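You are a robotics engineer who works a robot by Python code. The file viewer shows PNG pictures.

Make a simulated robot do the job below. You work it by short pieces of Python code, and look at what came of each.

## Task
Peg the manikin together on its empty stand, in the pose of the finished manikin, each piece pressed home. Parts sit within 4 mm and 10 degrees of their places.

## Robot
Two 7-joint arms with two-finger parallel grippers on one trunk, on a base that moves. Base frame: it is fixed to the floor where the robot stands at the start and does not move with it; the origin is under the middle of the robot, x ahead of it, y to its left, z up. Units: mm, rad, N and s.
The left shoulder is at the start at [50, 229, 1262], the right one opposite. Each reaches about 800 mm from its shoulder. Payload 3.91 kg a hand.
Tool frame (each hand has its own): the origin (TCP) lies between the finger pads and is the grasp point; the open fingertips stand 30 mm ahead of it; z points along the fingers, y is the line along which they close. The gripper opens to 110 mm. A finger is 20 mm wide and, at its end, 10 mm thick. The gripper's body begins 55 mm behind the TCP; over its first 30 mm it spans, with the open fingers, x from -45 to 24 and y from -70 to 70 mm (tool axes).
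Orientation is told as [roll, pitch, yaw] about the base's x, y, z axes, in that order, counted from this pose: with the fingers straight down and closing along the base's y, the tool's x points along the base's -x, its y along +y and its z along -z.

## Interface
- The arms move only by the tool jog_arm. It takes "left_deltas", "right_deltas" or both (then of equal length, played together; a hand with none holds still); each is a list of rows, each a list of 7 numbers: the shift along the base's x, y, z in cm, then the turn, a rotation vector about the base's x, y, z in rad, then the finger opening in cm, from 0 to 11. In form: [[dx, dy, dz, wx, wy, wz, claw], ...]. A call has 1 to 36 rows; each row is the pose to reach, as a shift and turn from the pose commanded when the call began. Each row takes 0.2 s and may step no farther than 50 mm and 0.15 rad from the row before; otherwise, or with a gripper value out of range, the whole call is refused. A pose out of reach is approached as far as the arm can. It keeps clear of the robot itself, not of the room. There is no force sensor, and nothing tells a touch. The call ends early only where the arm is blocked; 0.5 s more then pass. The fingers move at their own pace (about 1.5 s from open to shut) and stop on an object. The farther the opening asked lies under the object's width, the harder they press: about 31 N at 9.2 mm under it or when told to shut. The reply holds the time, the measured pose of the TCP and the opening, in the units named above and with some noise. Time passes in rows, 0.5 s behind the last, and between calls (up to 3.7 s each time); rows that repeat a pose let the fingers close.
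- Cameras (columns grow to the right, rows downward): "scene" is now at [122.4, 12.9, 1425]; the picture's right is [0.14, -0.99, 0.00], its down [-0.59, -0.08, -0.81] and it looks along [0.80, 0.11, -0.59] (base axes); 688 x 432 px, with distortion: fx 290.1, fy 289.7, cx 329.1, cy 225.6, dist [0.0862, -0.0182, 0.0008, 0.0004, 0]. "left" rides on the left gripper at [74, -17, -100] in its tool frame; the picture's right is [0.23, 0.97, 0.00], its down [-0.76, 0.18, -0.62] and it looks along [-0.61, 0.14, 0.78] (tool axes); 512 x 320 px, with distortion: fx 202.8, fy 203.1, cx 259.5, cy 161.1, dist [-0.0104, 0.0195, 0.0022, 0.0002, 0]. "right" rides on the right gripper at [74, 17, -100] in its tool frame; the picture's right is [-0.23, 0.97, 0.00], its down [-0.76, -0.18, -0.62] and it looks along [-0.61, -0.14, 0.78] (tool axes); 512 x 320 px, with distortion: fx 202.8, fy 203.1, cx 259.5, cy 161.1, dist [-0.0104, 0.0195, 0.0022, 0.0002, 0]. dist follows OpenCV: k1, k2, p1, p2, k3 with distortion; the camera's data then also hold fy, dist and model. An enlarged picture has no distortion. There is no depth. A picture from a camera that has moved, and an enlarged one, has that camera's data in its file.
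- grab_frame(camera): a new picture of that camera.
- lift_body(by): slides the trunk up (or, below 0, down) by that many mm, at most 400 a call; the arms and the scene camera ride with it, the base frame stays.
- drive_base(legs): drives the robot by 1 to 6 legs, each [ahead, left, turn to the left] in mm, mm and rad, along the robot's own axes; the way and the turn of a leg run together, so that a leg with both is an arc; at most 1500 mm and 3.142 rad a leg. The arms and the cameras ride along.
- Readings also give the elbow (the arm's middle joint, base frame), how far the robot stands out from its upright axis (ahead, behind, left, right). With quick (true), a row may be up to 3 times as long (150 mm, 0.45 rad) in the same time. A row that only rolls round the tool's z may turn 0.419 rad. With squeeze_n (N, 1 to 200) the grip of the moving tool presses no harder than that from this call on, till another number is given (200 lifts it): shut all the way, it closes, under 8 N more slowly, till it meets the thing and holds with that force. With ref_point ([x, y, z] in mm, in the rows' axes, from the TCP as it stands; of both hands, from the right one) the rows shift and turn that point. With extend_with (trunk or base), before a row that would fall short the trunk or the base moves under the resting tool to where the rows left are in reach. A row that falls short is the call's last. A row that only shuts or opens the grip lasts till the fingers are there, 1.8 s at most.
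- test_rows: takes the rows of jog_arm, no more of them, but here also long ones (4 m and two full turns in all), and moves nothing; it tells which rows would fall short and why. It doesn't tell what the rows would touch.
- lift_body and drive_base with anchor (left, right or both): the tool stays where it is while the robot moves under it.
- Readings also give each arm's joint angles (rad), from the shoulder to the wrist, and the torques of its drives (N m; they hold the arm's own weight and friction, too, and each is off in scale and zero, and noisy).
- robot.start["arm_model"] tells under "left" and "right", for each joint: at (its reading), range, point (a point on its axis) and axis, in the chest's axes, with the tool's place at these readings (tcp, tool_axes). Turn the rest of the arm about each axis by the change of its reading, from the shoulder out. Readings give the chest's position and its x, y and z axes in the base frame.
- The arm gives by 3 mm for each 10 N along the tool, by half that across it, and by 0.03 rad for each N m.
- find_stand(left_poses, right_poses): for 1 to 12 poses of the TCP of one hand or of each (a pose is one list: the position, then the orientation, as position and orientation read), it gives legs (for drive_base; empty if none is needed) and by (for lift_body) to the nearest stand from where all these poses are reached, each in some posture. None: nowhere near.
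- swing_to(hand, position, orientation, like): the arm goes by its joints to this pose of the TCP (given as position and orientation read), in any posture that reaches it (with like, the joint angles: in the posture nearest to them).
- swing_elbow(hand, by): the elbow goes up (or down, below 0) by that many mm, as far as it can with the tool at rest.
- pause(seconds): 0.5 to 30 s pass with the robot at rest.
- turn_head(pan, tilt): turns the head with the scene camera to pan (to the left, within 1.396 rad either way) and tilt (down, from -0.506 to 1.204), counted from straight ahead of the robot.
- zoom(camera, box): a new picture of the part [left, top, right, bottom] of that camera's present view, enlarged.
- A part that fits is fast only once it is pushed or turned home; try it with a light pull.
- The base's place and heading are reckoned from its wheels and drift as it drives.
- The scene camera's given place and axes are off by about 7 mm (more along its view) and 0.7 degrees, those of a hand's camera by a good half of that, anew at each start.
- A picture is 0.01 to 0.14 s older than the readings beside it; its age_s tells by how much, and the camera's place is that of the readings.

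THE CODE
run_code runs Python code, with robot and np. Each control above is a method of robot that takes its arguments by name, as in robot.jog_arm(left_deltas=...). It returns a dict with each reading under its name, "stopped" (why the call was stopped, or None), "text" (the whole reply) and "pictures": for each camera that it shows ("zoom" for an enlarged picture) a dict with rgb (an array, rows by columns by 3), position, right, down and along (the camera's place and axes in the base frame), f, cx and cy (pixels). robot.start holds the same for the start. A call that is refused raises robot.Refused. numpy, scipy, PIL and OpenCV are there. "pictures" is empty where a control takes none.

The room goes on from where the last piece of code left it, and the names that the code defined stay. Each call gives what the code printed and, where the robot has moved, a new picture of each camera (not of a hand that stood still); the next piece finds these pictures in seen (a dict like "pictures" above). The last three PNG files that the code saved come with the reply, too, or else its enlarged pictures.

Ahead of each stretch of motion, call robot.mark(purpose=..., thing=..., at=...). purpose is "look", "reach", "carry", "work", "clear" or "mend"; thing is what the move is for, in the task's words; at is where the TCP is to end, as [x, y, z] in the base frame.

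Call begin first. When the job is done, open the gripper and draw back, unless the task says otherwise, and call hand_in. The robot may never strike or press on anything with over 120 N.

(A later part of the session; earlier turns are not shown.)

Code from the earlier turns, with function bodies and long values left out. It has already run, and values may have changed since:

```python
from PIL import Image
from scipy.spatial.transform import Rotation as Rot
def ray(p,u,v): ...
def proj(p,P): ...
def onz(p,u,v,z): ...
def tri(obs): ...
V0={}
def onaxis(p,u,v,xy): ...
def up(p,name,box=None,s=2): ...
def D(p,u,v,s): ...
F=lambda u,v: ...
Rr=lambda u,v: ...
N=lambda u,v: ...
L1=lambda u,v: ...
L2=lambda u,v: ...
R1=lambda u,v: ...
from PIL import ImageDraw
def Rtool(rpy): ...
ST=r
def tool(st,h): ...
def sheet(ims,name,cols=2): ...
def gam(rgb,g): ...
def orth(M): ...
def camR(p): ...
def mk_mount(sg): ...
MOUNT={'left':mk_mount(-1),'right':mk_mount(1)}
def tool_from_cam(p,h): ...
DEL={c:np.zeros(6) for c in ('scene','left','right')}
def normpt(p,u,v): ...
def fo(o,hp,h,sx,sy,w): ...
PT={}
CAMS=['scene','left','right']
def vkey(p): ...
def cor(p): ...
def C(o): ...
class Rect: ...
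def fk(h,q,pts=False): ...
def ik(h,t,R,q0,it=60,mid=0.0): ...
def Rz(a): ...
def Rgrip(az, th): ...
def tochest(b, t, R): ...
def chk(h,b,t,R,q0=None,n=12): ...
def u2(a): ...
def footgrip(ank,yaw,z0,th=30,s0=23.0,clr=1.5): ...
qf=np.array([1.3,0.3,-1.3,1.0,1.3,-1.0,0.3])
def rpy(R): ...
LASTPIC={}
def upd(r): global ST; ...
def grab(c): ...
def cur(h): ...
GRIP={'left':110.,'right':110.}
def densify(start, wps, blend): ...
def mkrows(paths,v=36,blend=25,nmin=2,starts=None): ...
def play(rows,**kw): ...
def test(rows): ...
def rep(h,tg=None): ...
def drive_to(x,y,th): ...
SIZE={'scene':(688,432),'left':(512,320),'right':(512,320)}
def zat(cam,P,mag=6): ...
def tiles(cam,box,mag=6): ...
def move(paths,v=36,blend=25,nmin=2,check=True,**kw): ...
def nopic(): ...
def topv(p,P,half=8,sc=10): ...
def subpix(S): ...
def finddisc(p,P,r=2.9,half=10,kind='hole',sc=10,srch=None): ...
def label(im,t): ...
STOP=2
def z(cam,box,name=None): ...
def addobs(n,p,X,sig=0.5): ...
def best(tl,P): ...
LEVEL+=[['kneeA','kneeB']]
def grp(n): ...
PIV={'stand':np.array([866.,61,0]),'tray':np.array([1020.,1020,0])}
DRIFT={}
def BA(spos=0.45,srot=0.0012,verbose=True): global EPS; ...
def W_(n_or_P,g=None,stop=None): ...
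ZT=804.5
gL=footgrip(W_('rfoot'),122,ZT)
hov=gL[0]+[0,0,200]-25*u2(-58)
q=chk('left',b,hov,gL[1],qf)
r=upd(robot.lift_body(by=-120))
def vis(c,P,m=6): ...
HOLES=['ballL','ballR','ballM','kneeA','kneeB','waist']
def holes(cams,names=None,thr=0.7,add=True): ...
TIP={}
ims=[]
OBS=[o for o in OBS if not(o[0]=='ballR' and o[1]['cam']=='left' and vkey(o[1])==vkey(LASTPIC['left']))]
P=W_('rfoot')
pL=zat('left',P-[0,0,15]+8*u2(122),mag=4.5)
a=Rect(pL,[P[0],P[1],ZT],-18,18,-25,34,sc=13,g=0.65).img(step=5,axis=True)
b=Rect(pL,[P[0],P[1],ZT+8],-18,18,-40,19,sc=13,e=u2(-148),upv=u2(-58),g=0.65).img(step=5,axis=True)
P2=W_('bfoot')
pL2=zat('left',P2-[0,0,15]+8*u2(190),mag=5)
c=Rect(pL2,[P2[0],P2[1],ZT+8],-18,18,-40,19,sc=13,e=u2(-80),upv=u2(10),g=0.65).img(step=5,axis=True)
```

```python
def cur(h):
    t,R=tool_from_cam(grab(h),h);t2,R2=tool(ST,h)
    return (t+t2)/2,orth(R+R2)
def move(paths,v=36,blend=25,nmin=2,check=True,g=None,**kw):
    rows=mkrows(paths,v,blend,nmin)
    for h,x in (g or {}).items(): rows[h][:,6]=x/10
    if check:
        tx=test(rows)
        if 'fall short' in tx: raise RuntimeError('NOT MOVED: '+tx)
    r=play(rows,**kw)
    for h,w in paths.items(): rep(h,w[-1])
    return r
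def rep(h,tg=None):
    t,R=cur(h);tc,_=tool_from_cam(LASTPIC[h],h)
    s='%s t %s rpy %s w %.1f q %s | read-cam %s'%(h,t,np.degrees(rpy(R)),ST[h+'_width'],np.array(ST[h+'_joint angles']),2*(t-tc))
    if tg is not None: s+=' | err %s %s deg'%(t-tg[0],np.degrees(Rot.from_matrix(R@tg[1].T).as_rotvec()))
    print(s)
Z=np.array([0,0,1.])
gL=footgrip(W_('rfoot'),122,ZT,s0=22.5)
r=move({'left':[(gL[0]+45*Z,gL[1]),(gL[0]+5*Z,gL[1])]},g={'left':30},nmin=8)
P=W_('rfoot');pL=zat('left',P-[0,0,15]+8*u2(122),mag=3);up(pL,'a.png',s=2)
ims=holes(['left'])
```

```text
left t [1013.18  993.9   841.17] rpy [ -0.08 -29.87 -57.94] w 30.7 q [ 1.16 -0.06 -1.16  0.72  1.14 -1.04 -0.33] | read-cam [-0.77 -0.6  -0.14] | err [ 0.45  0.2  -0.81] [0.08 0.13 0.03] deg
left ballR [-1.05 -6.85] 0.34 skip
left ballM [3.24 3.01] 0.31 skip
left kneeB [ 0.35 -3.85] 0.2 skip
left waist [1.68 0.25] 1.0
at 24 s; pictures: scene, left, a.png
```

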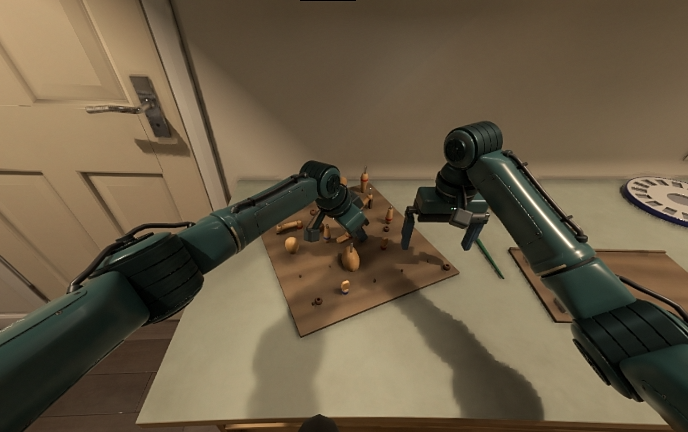

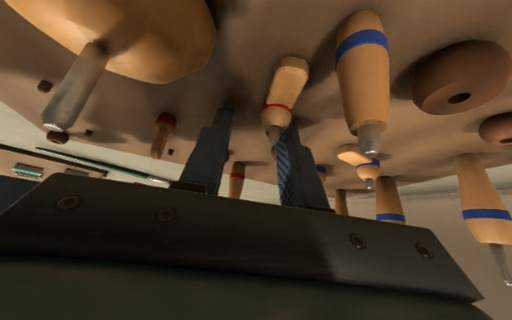

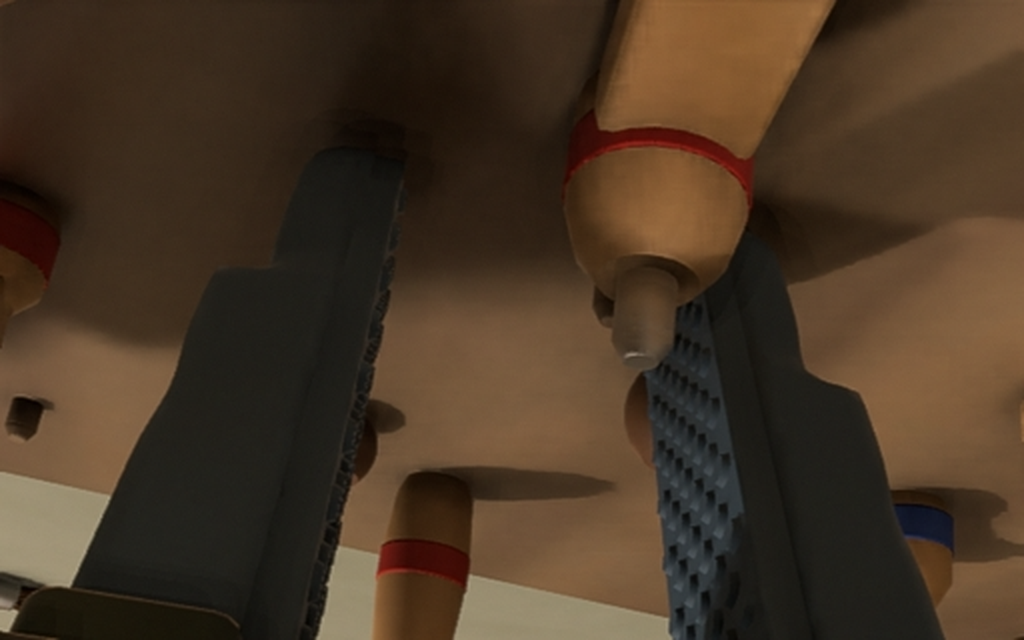

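```python
print('expected',W_('rfoot'),'seen on z',onz(*C(D(pL,636,358,2)),834.3))
for c in CAMS: grab(c)
ps=zat('scene',W_('rfoot'));pr_=zat('right',W_('rfoot'),mag=4)
def marks(p,pts,s=2,g=0.6):
    im=Image.fromarray(gam(p['rgb'],g));im=im.resize((int(im.width*s),int(im.height*s)),Image.LANCZOS);d=ImageDraw.Draw(im)
    for P in pts:
        u,v=(proj(cor(p),P)+.5)*s-.5;d.line([u-5,v,u+5,v],fill='cyan');d.line([u,v-5,u,v+5],fill='cyan')
    return im
t,R=cur('left')
pts=[W_('rfoot'),W_('kneeB'),W_('ballM'),W_('bfoot'),W_('bfore'),W_('pelvis')]+[t+R@[x,y,30] for x in (-10,10) for y in (-15.5,15.5)]
marks(ps,pts,s=1.6).save('a.png');marks(pr_,pts,s=1.6).save('b.png');marks(LASTPIC['left'],pts,s=2.4).save('c.png')
```

```text
expected [1028.01  969.25  834.32] seen on z [1019.13 1002.28  834.3 ]
at 24 s; pictures: a.png, b.png, c.png
```

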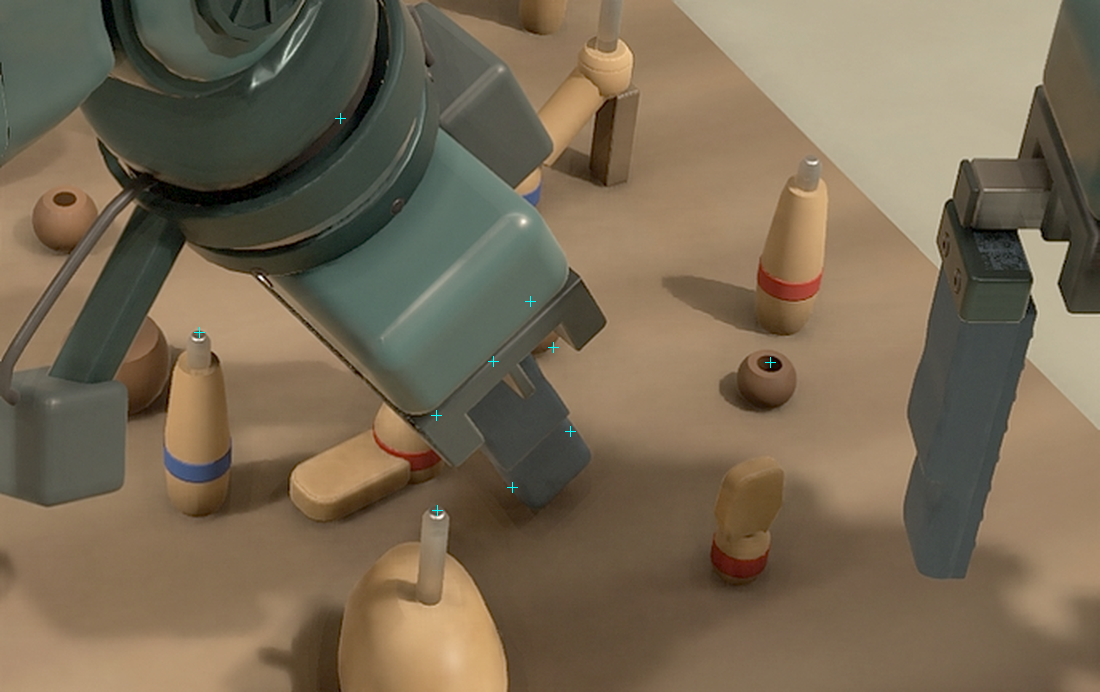

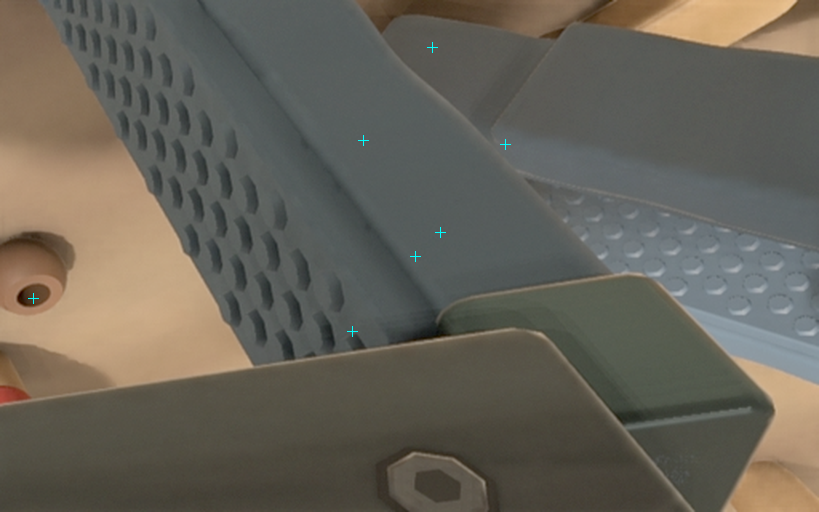

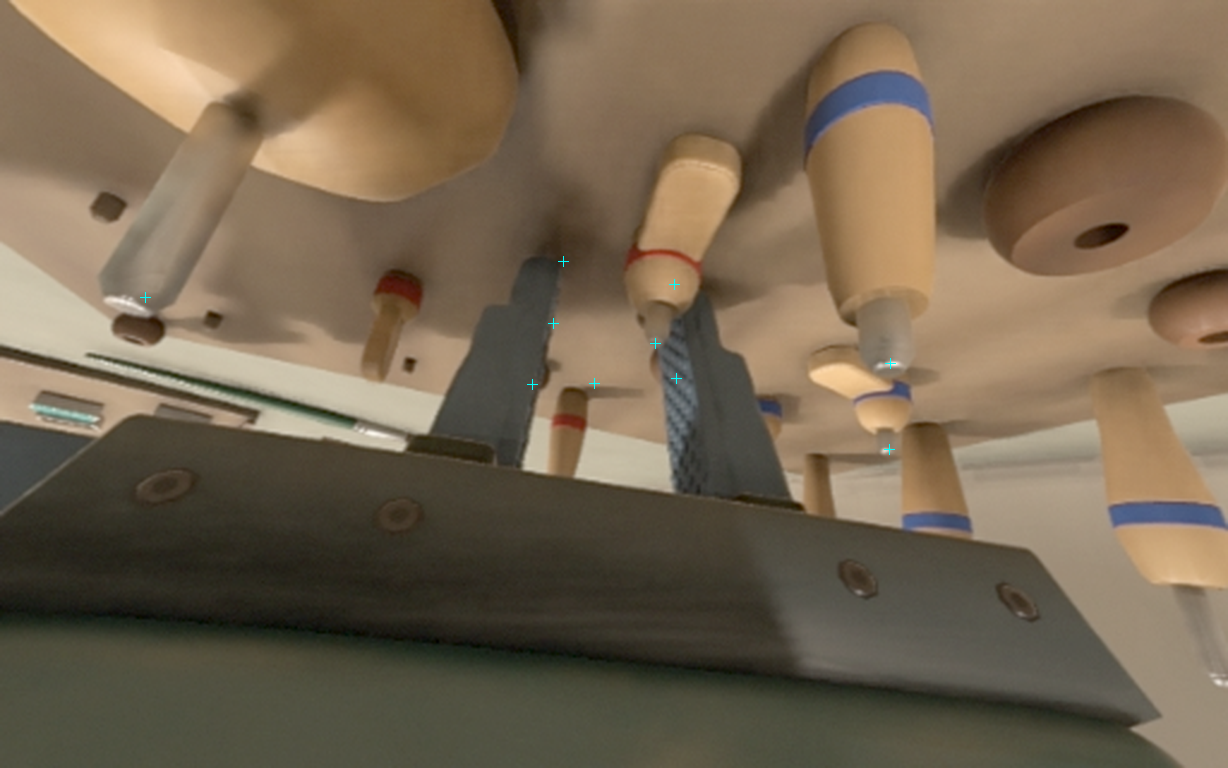

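```python
P=np.array([1019.1,1002.3,834.3])
pL=zat('left',P-[0,0,20]+12*u2(115),mag=2.8)
b=Rect(pL,[P[0],P[1],ZT+9],-22,22,-42,15,sc=12,e=u2(-155),upv=u2(-65),g=0.65).img(step=5,axis=True)
c=Rect(ps,[P[0],P[1],ZT+9],-22,22,-42,15,sc=12,e=u2(-155),upv=u2(-65),g=0.65).img(step=5,axis=True)
sheet([b,c],'a.png',cols=2)
```

```text
at 24 s; pictures: a.png
```

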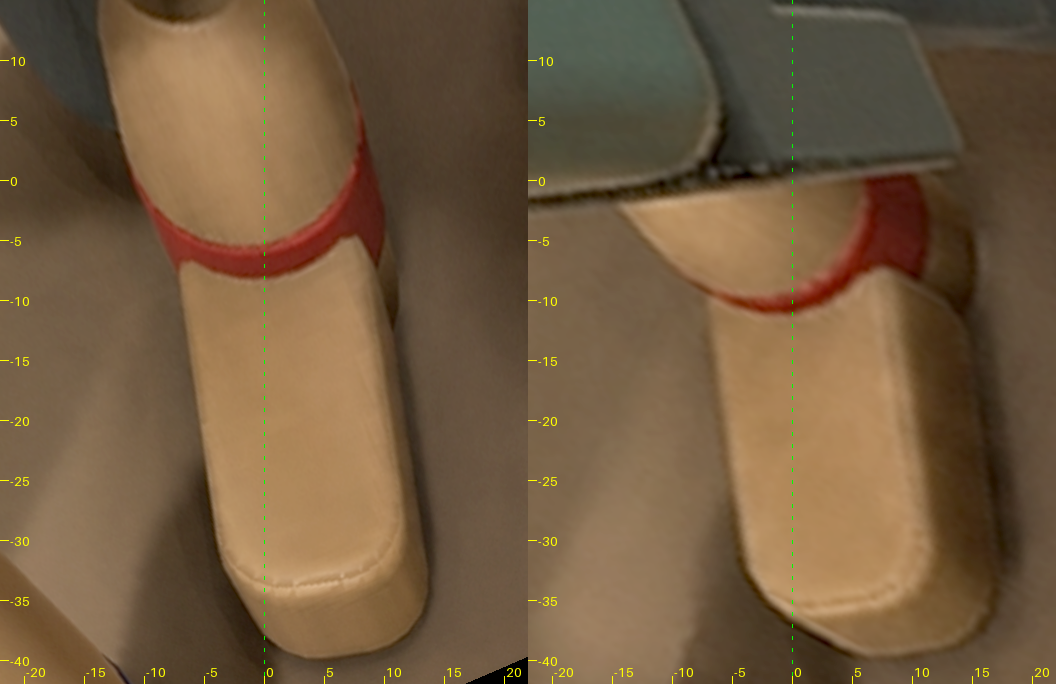

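```python
t,R=cur('left')
tl=tiles('scene',[285,150,385,250])
a=Rect(tl,t+R@[0,-18,0],-85,115,-45,235,sc=3.5,e=-R[:,0],upv=-R[:,2],g=0.55)
a.e=-R[:,0]
ia=Rect(tl,t+R@[0,-18,0],-115,85,-45,235,sc=3.5,e=-R[:,0],upv=-R[:,2],g=0.55).img(step=10,axis=True)
ib=Rect(tl,t+R@[-45,0,0],-100,100,-45,235,sc=3.5,e=R[:,1],upv=-R[:,2],g=0.55).img(step=10,axis=True)
sheet([ia,ib],'a.png')
print(R.T@(cor(LASTPIC['scene'])['position']-t))
```

```text
[  64.49 -383.34 -556.66]
at 24 s; pictures: a.png
```

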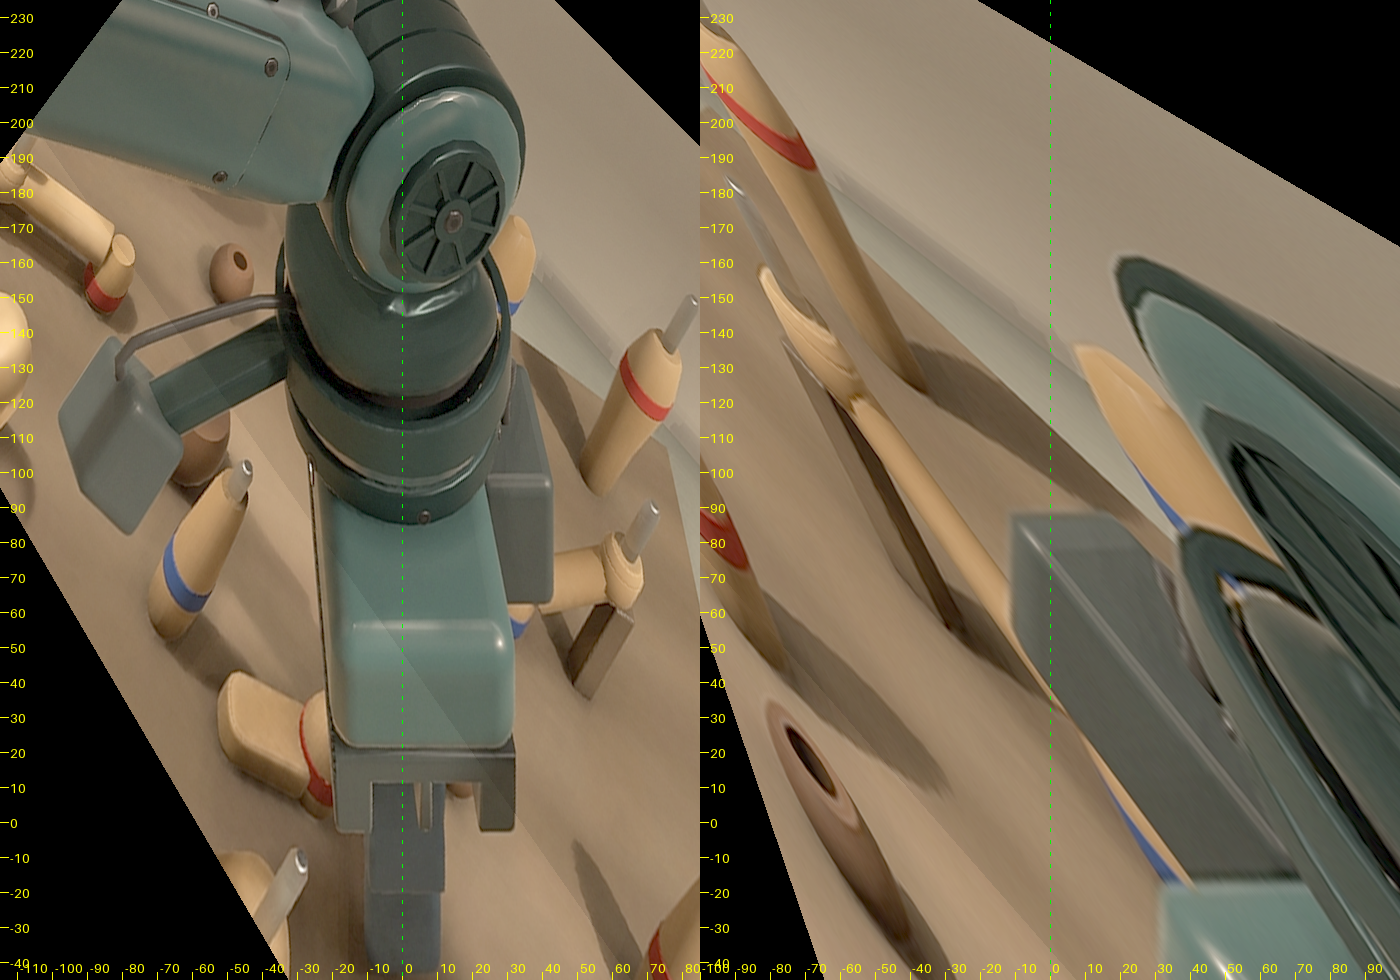

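```python
ank=np.array([1018.2,1005.1,834.3])
gL=footgrip(ank,122,ZT,th=20,s0=23.5)
t,R=cur('left')
robot.mark(purpose='mend',thing='red foot, found shifted',at=gL[0].tolist())
r=move({'left':[(t+28*Z,R),(gL[0]+32*Z,gL[1]),(gL[0]+4*Z,gL[1])]},blend=10,v=16)
for c in CAMS: grab(c)
t,R=cur('left')
pL=zat('left',ank-[0,0,20]+12*u2(122),mag=2.8)
pts=[ank]+[t+R@[x,y,30] for x in (-9.7,9.7) for y in (-15.5,15.5)]
marks(pL,pts,s=1.6).save('a.png')
```

```text
left t [1005.03 1024.98  841.4 ] rpy [  0.15 -20.04 -57.82] w 30.7 q [ 1.2  -0.04 -1.18  0.72  1.13 -1.21 -0.3 ] | read-cam [-1.66 -0.76 -0.59] | err [-0.26 -0.78 -0.21] [ 0.04 -0.14  0.24] deg
at 26 s; pictures: scene, left, a.png
```

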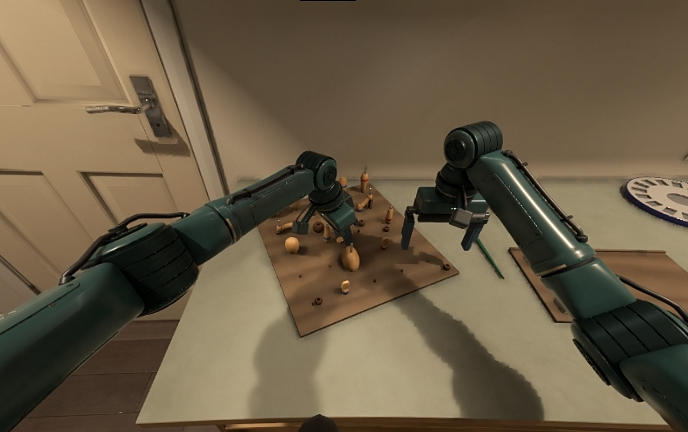

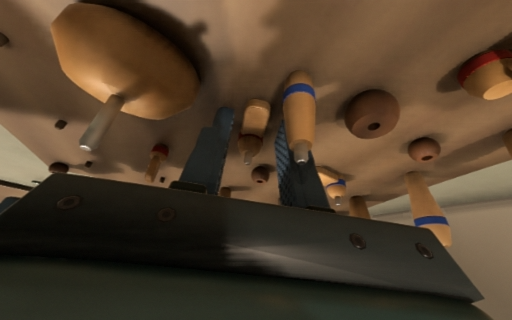

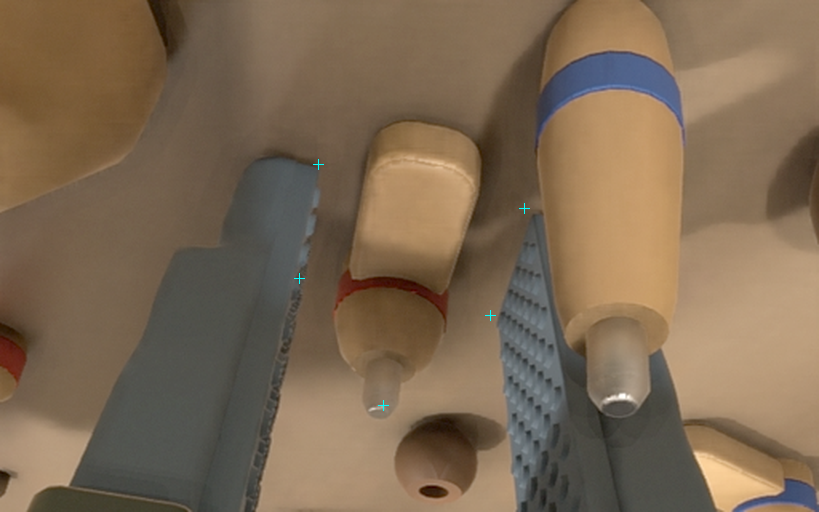

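```python
ims=holes(['left'],['kneeB','waist','kneeA'])
def rel(h,ds,gs=None,ws=None,**kw):
    ds=np.atleast_2d(np.array(ds,float));n=len(ds);M=np.zeros((n,7));M[:,:3]=ds/10
    M[:,6]=(np.array(gs,float) if gs is not None else GRIP[h])/10
    if ws is not None: M[:,3:6]=ws
    return play({h:M},**kw)
robot.mark(purpose='reach',thing='red foot',at=gL[0].tolist())
d=np.array([0.2,0.3,-3.5])
r=rel('left',[d*.6,d,d],gs=[30,30,0]);rep('left')
pL=zat('left',ank-[0,0,20]+12*u2(122),mag=4);marks(pL,[ank],s=1.6).save('a.png')
```

```text
left kneeB [ 1.02 -1.7 ] 1.28 
left waist [ 0.95 -0.38] 1.01 
left kneeA [ 1.36 -0.41] 0.8 
left t [1005.25 1025.77  839.48] rpy [  0.13 -20.17 -57.83] w 14.9 q [ 1.2  -0.04 -1.18  0.72  1.13 -1.21 -0.31] | read-cam [-1.49  0.26  1.03]
at 28 s; pictures: scene, left, a.png
```

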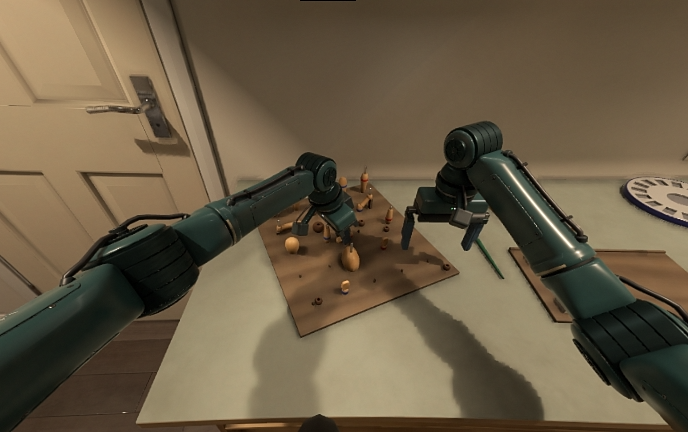

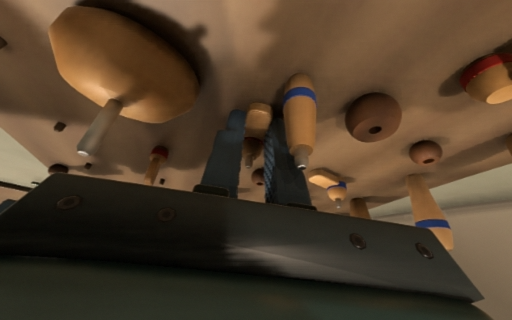

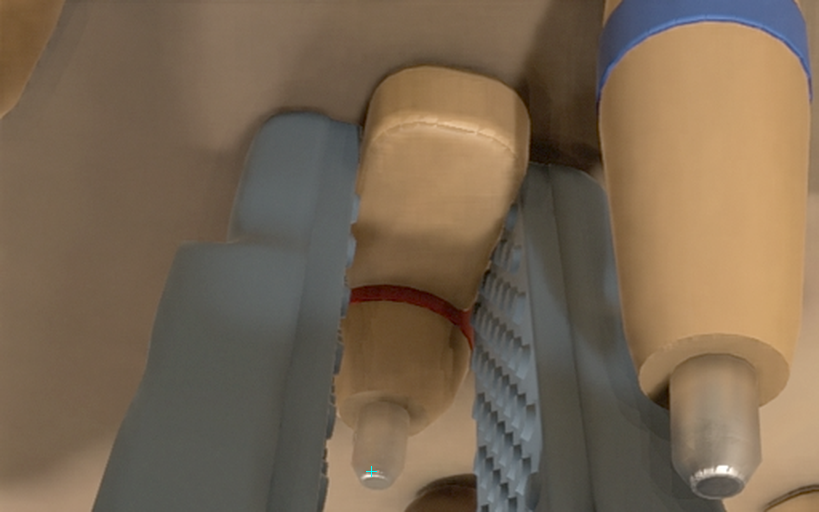

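```python
def cor(p,eps=True):
    if p.get('cor'): return p
    q=dict(p);R=camR(p);t=np.array(p['position'],float);d=DEL[p['cam']]
    e=EPS.get(vkey(p)) if eps else None
    if e is not None: t=t+R@e[:3];R=R@Rot.from_rotvec(e[3:]).as_matrix()
    q['position']=t+R@d[:3];R=R@Rot.from_rotvec(d[3:]).as_matrix()
    q['right'],q['down'],q['along']=R.T;q['cor']=True
    return q
ims=holes(['left'],['waist','kneeA'])
addobs('bfore',pL,onz(*C(D(pL,716,487,1.6)),860.6),1.5)
BA()
def ctool(p,h):
    # tool pose that belongs to a corrected picture
    q=cor(p);d=DEL[h];R=camR(q)@Rot.from_rotvec(d[3:]).as_matrix().T;t=q['position']-R@d[:3]
    tm,Rm=MOUNT[h];Rt=R@Rm.T;return t-Rt@tm,Rt
tip=onz(*C(D(pL,374,483,1.6)),PT['rfoot'][2]);t,R=ctool(pL,'left')
HELD={'left':dict(name='rfoot',top=R.T@(tip-t),up=R.T@Z,h=PT['rfoot'][2]-ZT,pic=pL)}
print(tip,t,HELD['left']['top'],HELD['left']['up'])
t,R=cur('left');tr,Rr_=cur('right')
gR=footgrip(W_('bfoot'),190,ZT,th=31,s0=22.5)
robot.mark(purpose='carry',thing='red foot; right hand reaches for the blue foot',at=[850,1260,990])
r=move({'left':[(t+75*Z,R),([850,1260,990],Rgrip(-20,20))],
        'right':[(tr+[20,10,35],Rr_),(gR[0]+85*Z-15*u2(10),gR[1])]},g={'right':30},blend=40)
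```

```text
left waist [ 1.01 -0.04] 1.04 
left kneeA [ 1.54 -0.08] 0.79 
scene [0.86 1.09 7.  ] [-0.23  0.54 -0.36] sd [1.23 1.19 0.82] [0.11 0.11 0.06]
left [ 3.36  2.3  10.12] [ 0.07 -0.15  0.08] sd [0.23 0.37 0.59] [0.08 0.08 0.05]
right [-1.83 -3.37 -3.75] [-0.07 -0.27  0.18] sd [0.28 0.49 0.65] [0.13 0.09 0.06]
finger [ 9.68  0.6  29.94] rms 0.3593604384665259 0.43626079496177256 view noise rms 0.25739125390058837 0.0005402877413540563 drift {(1, 'tray'): [-0.0, -0.0, 0.0], (2, 'tray'): [1.12, -0.77, -0.17]}
[1019.17 1004.4   834.94] [1006.   1025.52  838.82] [-22.03  -0.14  12.23] [-0.34  0.   -0.94]
left t [ 848.88 1260.19  986.16] rpy [  0.07 -19.97 -20.08] w 14.9 q [ 1.15  0.88 -0.98  2.07  1.21 -1.66  0.72] | read-cam [-1.36 -0.38  1.89] | err [-1.12  0.19 -3.84] [ 0.08  0.01 -0.06] deg
right t [1079.94 1009.26  922.47] rpy [ -0.09 -30.81  10.17] w 29.5 q [ 1.2   0.04 -0.88  0.84  0.62 -1.27  0.41] | read-cam [-0.09  1.08  0.46] | err [0.49 0.88 0.6 ] [-0.11  0.18  0.12] deg
at 31 s; pictures: scene, right, left, 179_zoom.png, 180_zoom.png
```

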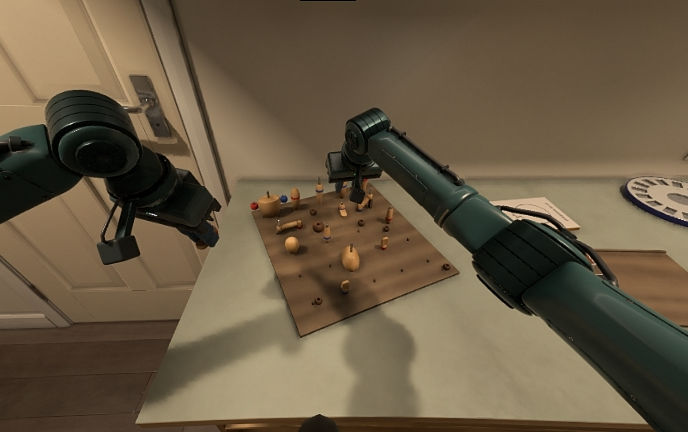

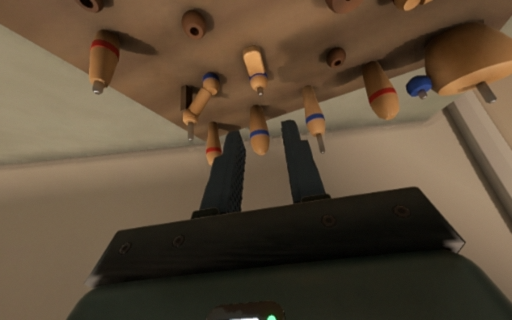

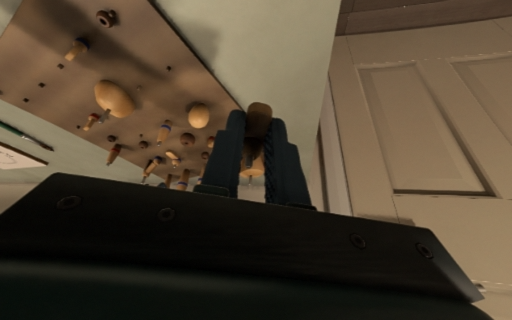

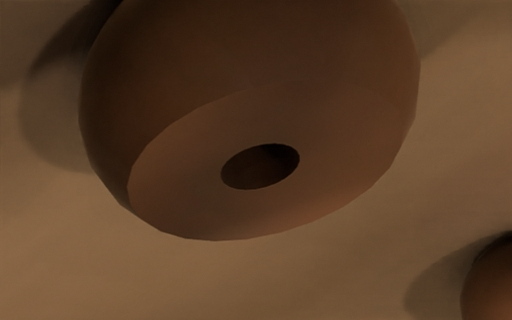

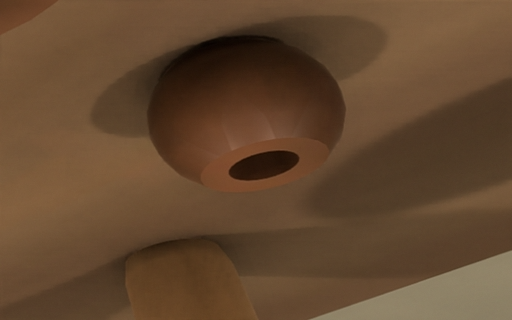

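```python
for c in CAMS: grab(c)
ims=holes(['right','left'])
TIP={};ims=[]
PT['rshin']=np.array([1206.,950,890.9]);PT['rfore']=np.array([1069.,901.5,860.6])
for c in ['right','scene']:
    for n in ['bfoot','bshin','rshin','rfore','chestB','chestR','rarm']:
        P=W_(n)
        if not vis(c,P): continue
        p=zat(c,P);R_=Rect(p,P,-7,7,-9,5,sc=14,g=0.65);TIP[c,n]=(p,R_);ims.append(label(R_.img(step=100,marks=[P]),c+' '+n))
sheet(ims,'b.png',cols=7)
nopic()
```

```text
right kneeA [-0.06  0.94] 1.16 
right kneeB [-0.17  0.33] 1.15 
left ballL [-0.78  0.5 ] 2.08 
left ballM [-1.95  2.41] 1.29 
left kneeA [-2.89  1.78] 0.66 skip
left kneeB [-2.27  2.22] 1.02 
left waist [-2.44  1.68] 0.94
at 31 s; pictures: b.png, dummy.png
```

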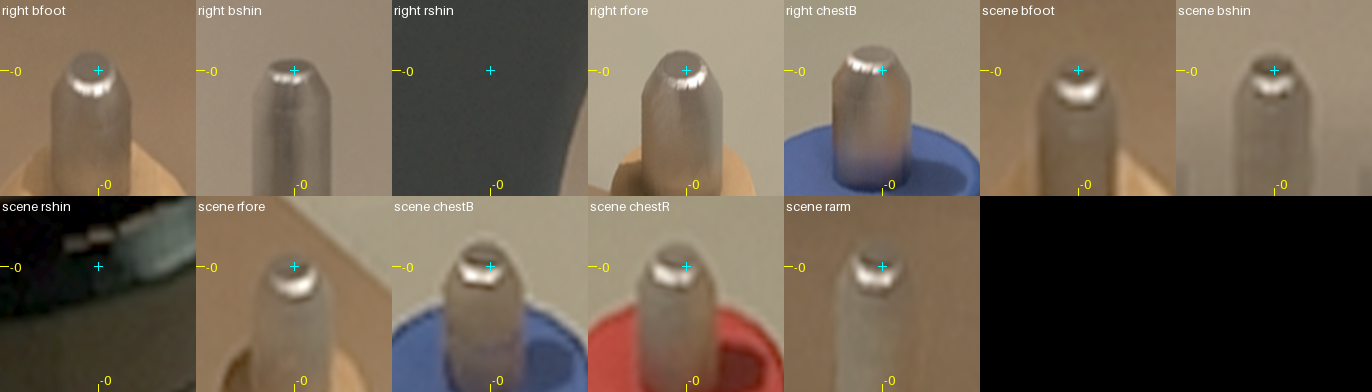

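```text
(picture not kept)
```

```python
for k,uv in {('right','bfoot'):(91,66),('right','bshin'):(96,68),('right','rfore'):(94,63),('right','chestB'):(88,55),('scene','bfoot'):(97,73),('scene','bshin'):(97,65),('scene','rfore'):(96,72),('scene','chestB'):(92,57),('scene','chestR'):(89,58),('scene','rarm'):(91,57)}.items():
    p,R_=TIP[k];addobs(k[1],p,R_.X(*R_.ab(*uv)),0.8)
LEVEL+=[['bfore','rfore']]
BA()
def fuse(p):
    h=p['cam']
    if h=='scene' or p.get('fused'): return p
    t,R=tool_from_cam(p,h);t2,R2=tool(ST,h);p['raw']=(t,R);p['read']=(t2,R2)
    if np.linalg.norm(t-t2)<6:
        t=(t+t2)/2;R=orth(R+R2);tm,Rm=MOUNT[h];p['position']=t+R@tm;p['right'],p['down'],p['along']=(R@Rm).T
    else: print('pose mismatch',t-t2)
    p['fused']=True;p['width']=ST[h+'_width'];return p
def z(cam,box,name=None):
    r=robot.zoom(camera=cam,box=[float(b) for b in box]);p=r['pictures']['zoom'];p['cam']=cam;p['stop']=STOP
    return fuse(p)
def grab(c):
    r=robot.grab_frame(camera=c);p=r['pictures'][c];p['cam']=c;p['stop']=STOP;LASTPIC[c]=fuse(p);return p
def cur(h): return tool_from_cam(grab(h),h)
def rep(h,tg=None):
    t,R=cur(h);p=LASTPIC[h]
    s='%s t %s rpy %s w %.1f q %s | read-cam %s'%(h,t,np.degrees(rpy(R)),ST[h+'_width'],np.array(ST[h+'_joint angles']),p['read'][0]-p['raw'][0])
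    if tg is not None: s+=' | err %s %s deg'%(t-tg[0],np.degrees(Rot.from_matrix(R@tg[1].T).as_rotvec()))
    print(s)
print(PT['bfoot'],PT['rfore'],PT['cR'],PT['kneeA'])
ZT=804.7
gR=footgrip(W_('bfoot'),190,ZT,th=31,s0=22.5,clr=2)
robot.mark(purpose='reach',thing='blue foot',at=gR[0].tolist())
r=move({'right':[(gR[0]+45*Z,gR[1]),(gR[0]+3*Z,gR[1])]},v=25)
ank=W_('bfoot');pR=zat('right',ank-[0,0,15]+12*u2(190),mag=3.2);t,R=ctool(pR,'right')
marks(pR,[ank]+[t+R@[x,y,30] for x in (-9.7,9.7) for y in (-15.5,15.5)],s=1.6).save('a.png')
ims=holes(['right'])
```

```text
scene [0.54 1.23 7.13] [-0.22  0.56 -0.41] sd [1.15 1.09 0.69] [0.09 0.1  0.05]
left [ 3.43  2.09 10.02] [-0.01 -0.17  0.08] sd [0.2  0.33 0.48] [0.07 0.07 0.05]
right [-1.82 -3.6  -3.69] [-0.14 -0.27  0.16] sd [0.25 0.44 0.52] [0.12 0.08 0.06]
finger [ 9.69  0.61 29.98] rms 0.3682008330237237 0.5105211648669641 view noise rms 0.25468596510139785 0.0005812408475767675 drift {(1, 'tray'): [-0.0, -0.0, 0.0], (2, 'tray'): [0.94, -0.64, -0.14]}
[1122.41 1016.99  834.95] [1069.4   901.41  861.  ] [907.96 779.12 805.53] [1106.   1092.51  820.58]
right t [1094.87 1010.27  839.45] rpy [ -0.17 -31.28  10.1 ] w 29.5 q [ 1.16 -0.08 -0.88  0.51  0.6  -0.99  0.31] | read-cam [-0.54  0.07 -0.31] | err [ 0.46 -0.73 -1.11] [-0.1  -0.31  0.01] deg
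right ballM [ 0.71 -0.68] 1.5 
right kneeA [2.3  2.17] 0.98 
right kneeB [ 1.23 -0.16] 1.28 
right waist [1.16 1.99] 1.33
at 32 s; pictures: scene, right, a.png
```

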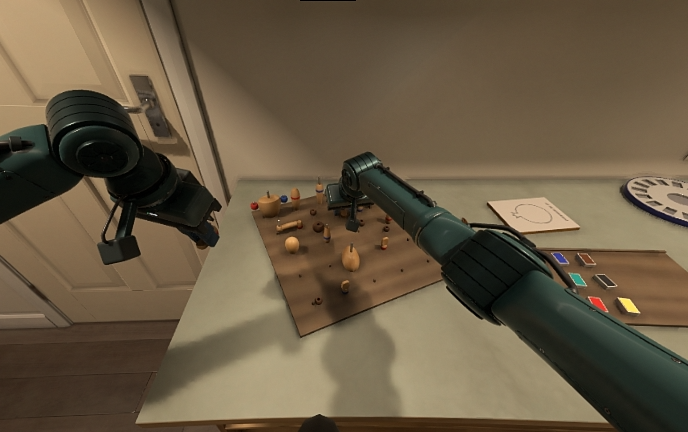

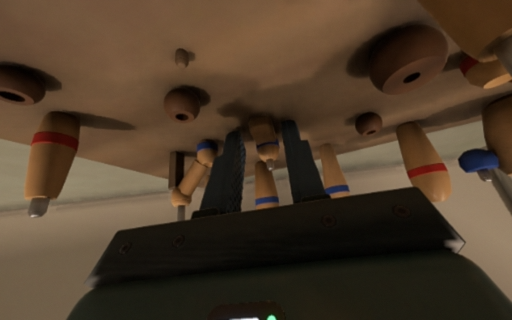

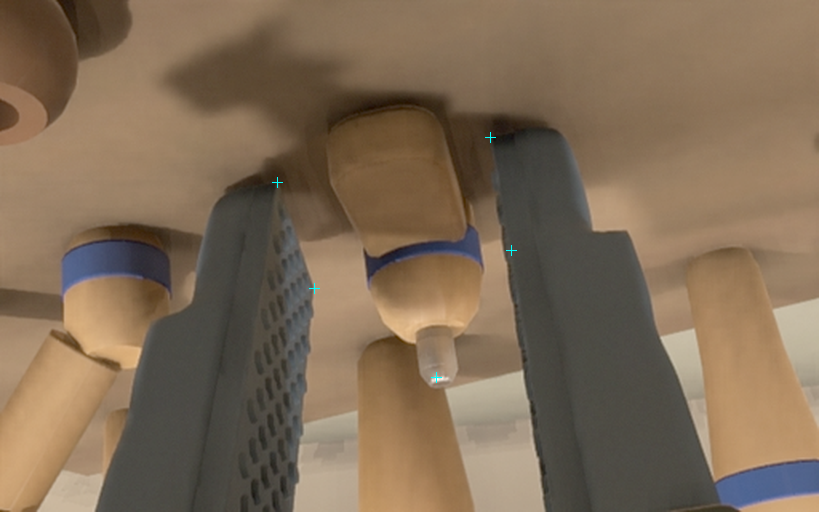

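```python
d=np.array([0,0,-0.7])
r=rel('right',[d,d],gs=[30,0]);rep('right')
ims=holes(['right'])
BA()
pR=zat('right',ank-[0,0,15]+12*u2(190),mag=4);marks(pR,[W_('bfoot')],s=1.6).save('a.png')
```

```text
right t [1095.14 1011.79  840.  ] rpy [ -0.14 -31.31  10.05] w 14.9 q [ 1.16 -0.08 -0.88  0.5   0.6  -0.99  0.31] | read-cam [-0.68  1.22 -0.61]
right ballM [1.07 0.01] 1.16 
right kneeA [2.75 2.82] 1.04 
right kneeB [1.42 0.33] 1.28 
right waist [1.45 2.65] 1.29 
scene [0.88 1.3  6.85] [-0.21  0.53 -0.42] sd [1.13 1.06 0.65] [0.09 0.1  0.05]
left [3.27 2.16 9.5 ] [-0.02 -0.12  0.1 ] sd [0.19 0.32 0.42] [0.07 0.06 0.05]
right [-1.82 -3.54 -4.1 ] [-0.13 -0.26  0.12] sd [0.22 0.37 0.44] [0.09 0.06 0.05]
finger [ 9.72  0.8  29.99] rms 0.418165776928196 0.5605530400003779 view noise rms 0.2755428279042651 0.000697412773591622 drift {(1, 'tray'): [-0.0, 0.0, -0.0], (2, 'tray'): [0.99, -0.43, -0.12]}
at 33 s; pictures: scene, right, a.png
```

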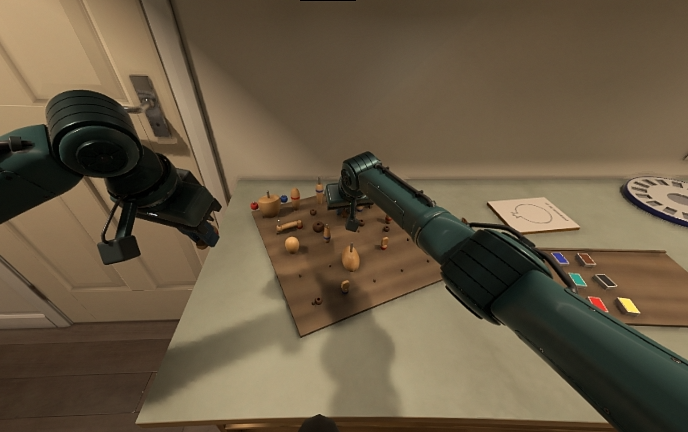

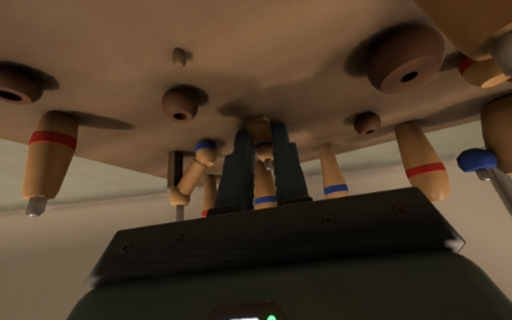

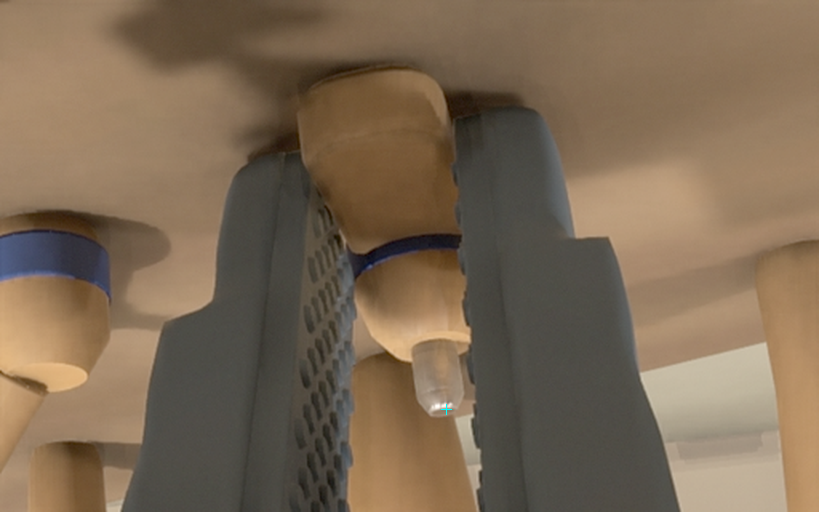

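```python
o,dv=ray(*C(D(pR,441,411,1.6)));P=W_('bfoot');f=u2(10)
tip1=onz(*C(D(pR,441,411,1.6)),P[2]);tip2=o+dv*((P-o)@f)/(dv@f);print(tip1,tip2,PT['cR'])
ZT=805.6
t,R=ctool(pR,'right');HELD['right']=dict(name='bfoot',top=R.T@(tip2-t),up=R.T@Z,h=29.4,pic=pR);print(HELD['right']['top'])
t,R=cur('right')
robot.mark(purpose='carry',thing='blue foot and red foot to the stand',at=[720,60,990])
r=move({'right':[(t+95*Z-20*u2(10),R),([800,910,990],Rgrip(-5,31))]},blend=50)
r=drive_to(320,220,-0.1)
STOP=3
for c in CAMS: grab(c)
nopic()
```

```text
[1123.36 1015.83  835.48] [1123.07 1015.81  835.57] [907.68 779.32 805.99]
[-22.32  -0.23  17.93]
right t [798.08 910.54 989.7 ] rpy [  0.2  -30.72  -5.12] w 14.9 q [ 1.02  0.7  -0.93  2.33  0.84 -1.94  1.28] | read-cam [-1.56 -0.67  0.21] | err [-1.92  0.54 -0.3 ] [ 0.2   0.27 -0.02] deg
base [324.9, 190.9, -0.082] dt 8.200000000000003
at 45 s; pictures: scene, right, left, dummy.png
```

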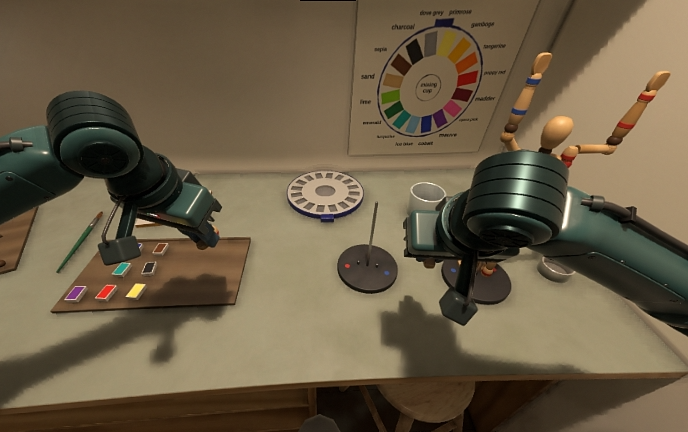

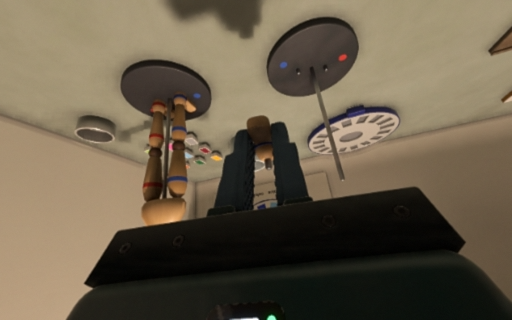

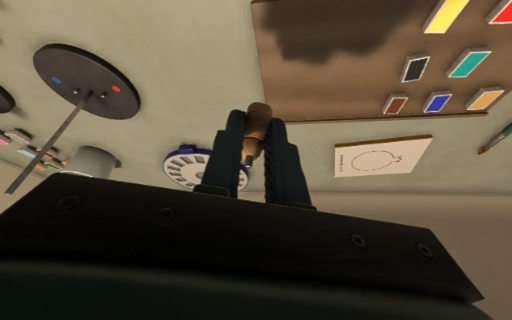

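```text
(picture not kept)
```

```python
def dot(c,P,kind,rng=35):
    p=zat(c,P,mag=6 if rng<12 else 3)
    X,s,im=finddisc(p,P,r=4.6,half=rng+5,kind=kind,sc=3 if rng>12 else 8)
    if rng>=12:
        p=zat(c,X);X,s,im=finddisc(p,X,r=4.6,half=10,kind=kind,sc=10)
    return p,X,s,im
ims=[];DX={}
for c in CAMS:
    for n,k in (('s0_red','red'),('s0_blue','blue')):
        p,X,s,im=dot(c,PT[n],k);print(c,n,X,s);ims.append(label(im,c));DX[c,n]=X;addobs(n,p,X,0.4)
sheet(ims,'a.png',cols=6)
def setdrift(g,pairs):
    A=np.array([PT[n] if isinstance(n,str) else n for n,_ in pairs])[:,:2]-PIV[g][:2];B=np.array([X for _,X in pairs])[:,:2]-PIV[g][:2]
    a,b=A-A.mean(0),B-B.mean(0);th=np.arctan2((a[:,0]*b[:,1]-a[:,1]*b[:,0]).sum(),(a*b).sum())
    tt=B.mean(0)-(Rz(th)[:2,:2]@A.mean(0));DRIFT[STOP,g]=np.r_[tt,th];print('drift',tt,np.degrees(th))
setdrift('stand',[(n,DX['scene',n]) for n in ('s0_red','s0_blue')])
zs=PT['s0_red'][2]
PT['s0_pegR']=np.array([874.3,80.6,819.2]);PT['s0_rod']=np.array([869.1,61.2,982.5])
TIP={};ims=[]
for c in CAMS:
    for n in ['s0_pegB','s0_pegR','s0_rod']:
        P=W_(n)
        if not vis(c,P): continue
        p=zat(c,P);R_=Rect(p,P,-7,7,-9,5,sc=14,g=0.55);TIP[c,n]=(p,R_);ims.append(label(R_.img(step=100,marks=[P]),c+' '+n))
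sheet(ims,'b.png',cols=5)
VM3=tiles('scene',[490,45,680,200]);VM3r=tiles('right',[115,55,215,225])
nopic()
```

```text
scene s0_red [855.36  95.78 812.1 ] 0.60346776
scene s0_blue [829.87  15.73 812.1 ] 0.5934511
left s0_red [855.86  96.03 812.1 ] 0.63564986
left s0_blue [830.77  15.77 812.1 ] 0.5920428
right s0_red [854.59  94.92 812.1 ] 0.65564656
right s0_blue [830.16  14.51 812.1 ] 0.6338991
drift [-16.3  -8.3] -1.7826961896534705
at 45 s; pictures: a.png, b.png, dummy.png
```

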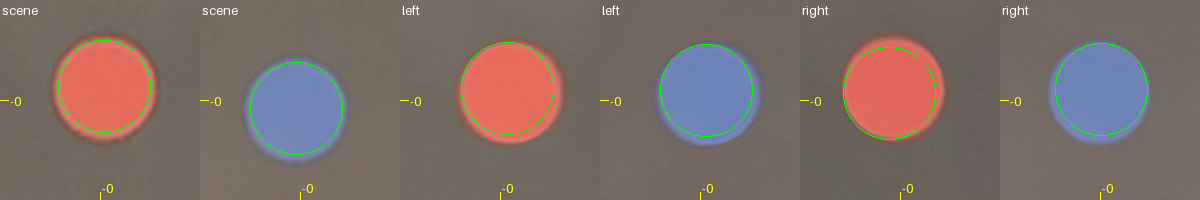

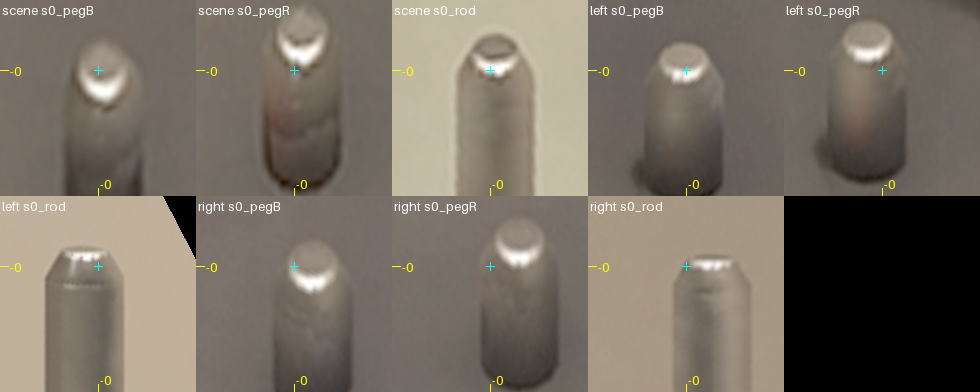

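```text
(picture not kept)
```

```python
OBS=[o for o in OBS if not(o[1]['stop']==3 and o[0] in('s0_red','s0_blue'))]
OBS=[o for o in OBS if not(o[0]=='s0_pegB')]
def dots(cams,add=True,thr=0.45):
    ims=[]
    for c in cams:
        for n,k in (('s0_red','red'),('s0_blue','blue')):
            P=W_(n)
            if not vis(c,P): continue
            p=zat(c,P);X,s,im=finddisc(p,P,r=5.05,half=10,kind=k);print(c,n,(X-P)[:2],round(float(s),2),'' if s>thr else 'skip');ims.append(label(im,c))
            if add and s>thr: addobs(n,p,X,0.4)
    return ims
ims=dots(CAMS)
for k,uv in {('scene','s0_pegB'):(103,64),('scene','s0_pegR'):(107,25),('scene','s0_rod'):(103,47),('left','s0_pegB'):(95,56),('left','s0_pegR'):(83,35),('left','s0_rod'):(85,54),('right','s0_pegB'):(117,62),('right','s0_pegR'):(128,38),('right','s0_rod'):(123,63)}.items():
    p,R_=TIP[k];addobs(k[1],p,R_.X(*R_.ab(*uv)),0.6)
OBS+=[('s0_pegB',*D(V0['stand'],761,597,2),1),('s0_pegR',*D(V0['stand'],625,560,2),1),('s0_rod',*D(V0['stand'],719,63,2),1)]
LEVEL+=[['s0_pegR','s0_pegB']]
BA()
for n in ['s0_red','s0_blue','s0_pegR','s0_pegB','s0_rod']: print(n,PT[n],W_(n))
d=PT['s0_pegB']-PT['s0_pegR'];print(np.linalg.norm(d),np.degrees(np.arctan2(d[1],d[0])),(PT['s0_pegB']+PT['s0_pegR'])/2)
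d=PT['s0_blue']-PT['s0_red'];print(np.linalg.norm(d),np.degrees(np.arctan2(d[1],d[0])))
sheet(ims,'a.png',cols=6)
```

```text
scene s0_red [ 0.11 -0.24] 0.79 
scene s0_blue [-0.07  0.05] 0.86 
left s0_red [0.1  0.12] 0.98 
left s0_blue [ 0.46 -0.14] 0.95 
right s0_red [-0.32 -1.16] 1.04 
right s0_blue [-0.05 -0.93] 1.02 
scene [1.45 1.3  6.67] [-0.21  0.48 -0.43] sd [0.92 0.96 0.62] [0.08 0.08 0.05]
left [3.19 2.15 9.5 ] [-0.02 -0.09  0.1 ] sd [0.18 0.32 0.41] [0.07 0.06 0.05]
right [-1.84 -3.54 -4.16] [-0.13 -0.25  0.11] sd [0.21 0.36 0.43] [0.08 0.06 0.05]
finger [ 9.72  0.81 30.  ] rms 0.42239388742261286 0.5588352290363805 view noise rms 0.2656986035116063 0.0006604907869046551 drift {(2, 'tray'): [0.99, -0.53, -0.12], (3, 'stand'): [-16.35, -8.95, -1.66]}
s0_red [871.23 104.29 811.1 ] [856.14  95.17 811.1 ]
s0_blue [848.24  23.43 811.12] [830.82  15.01 811.12]
s0_pegR [876.74  79.79 819.7 ] [860.93  70.52 819.7 ]
s0_pegB [865.85  41.32 819.65] [848.93  32.39 819.65]
s0_rod [871.    60.57 982.81] [854.64  51.48 982.81]
39.97520621926093 -105.80559501320849 [871.29  60.56 819.68]
84.06531678860516 -105.86903639227941
at 45 s; pictures: a.png
```

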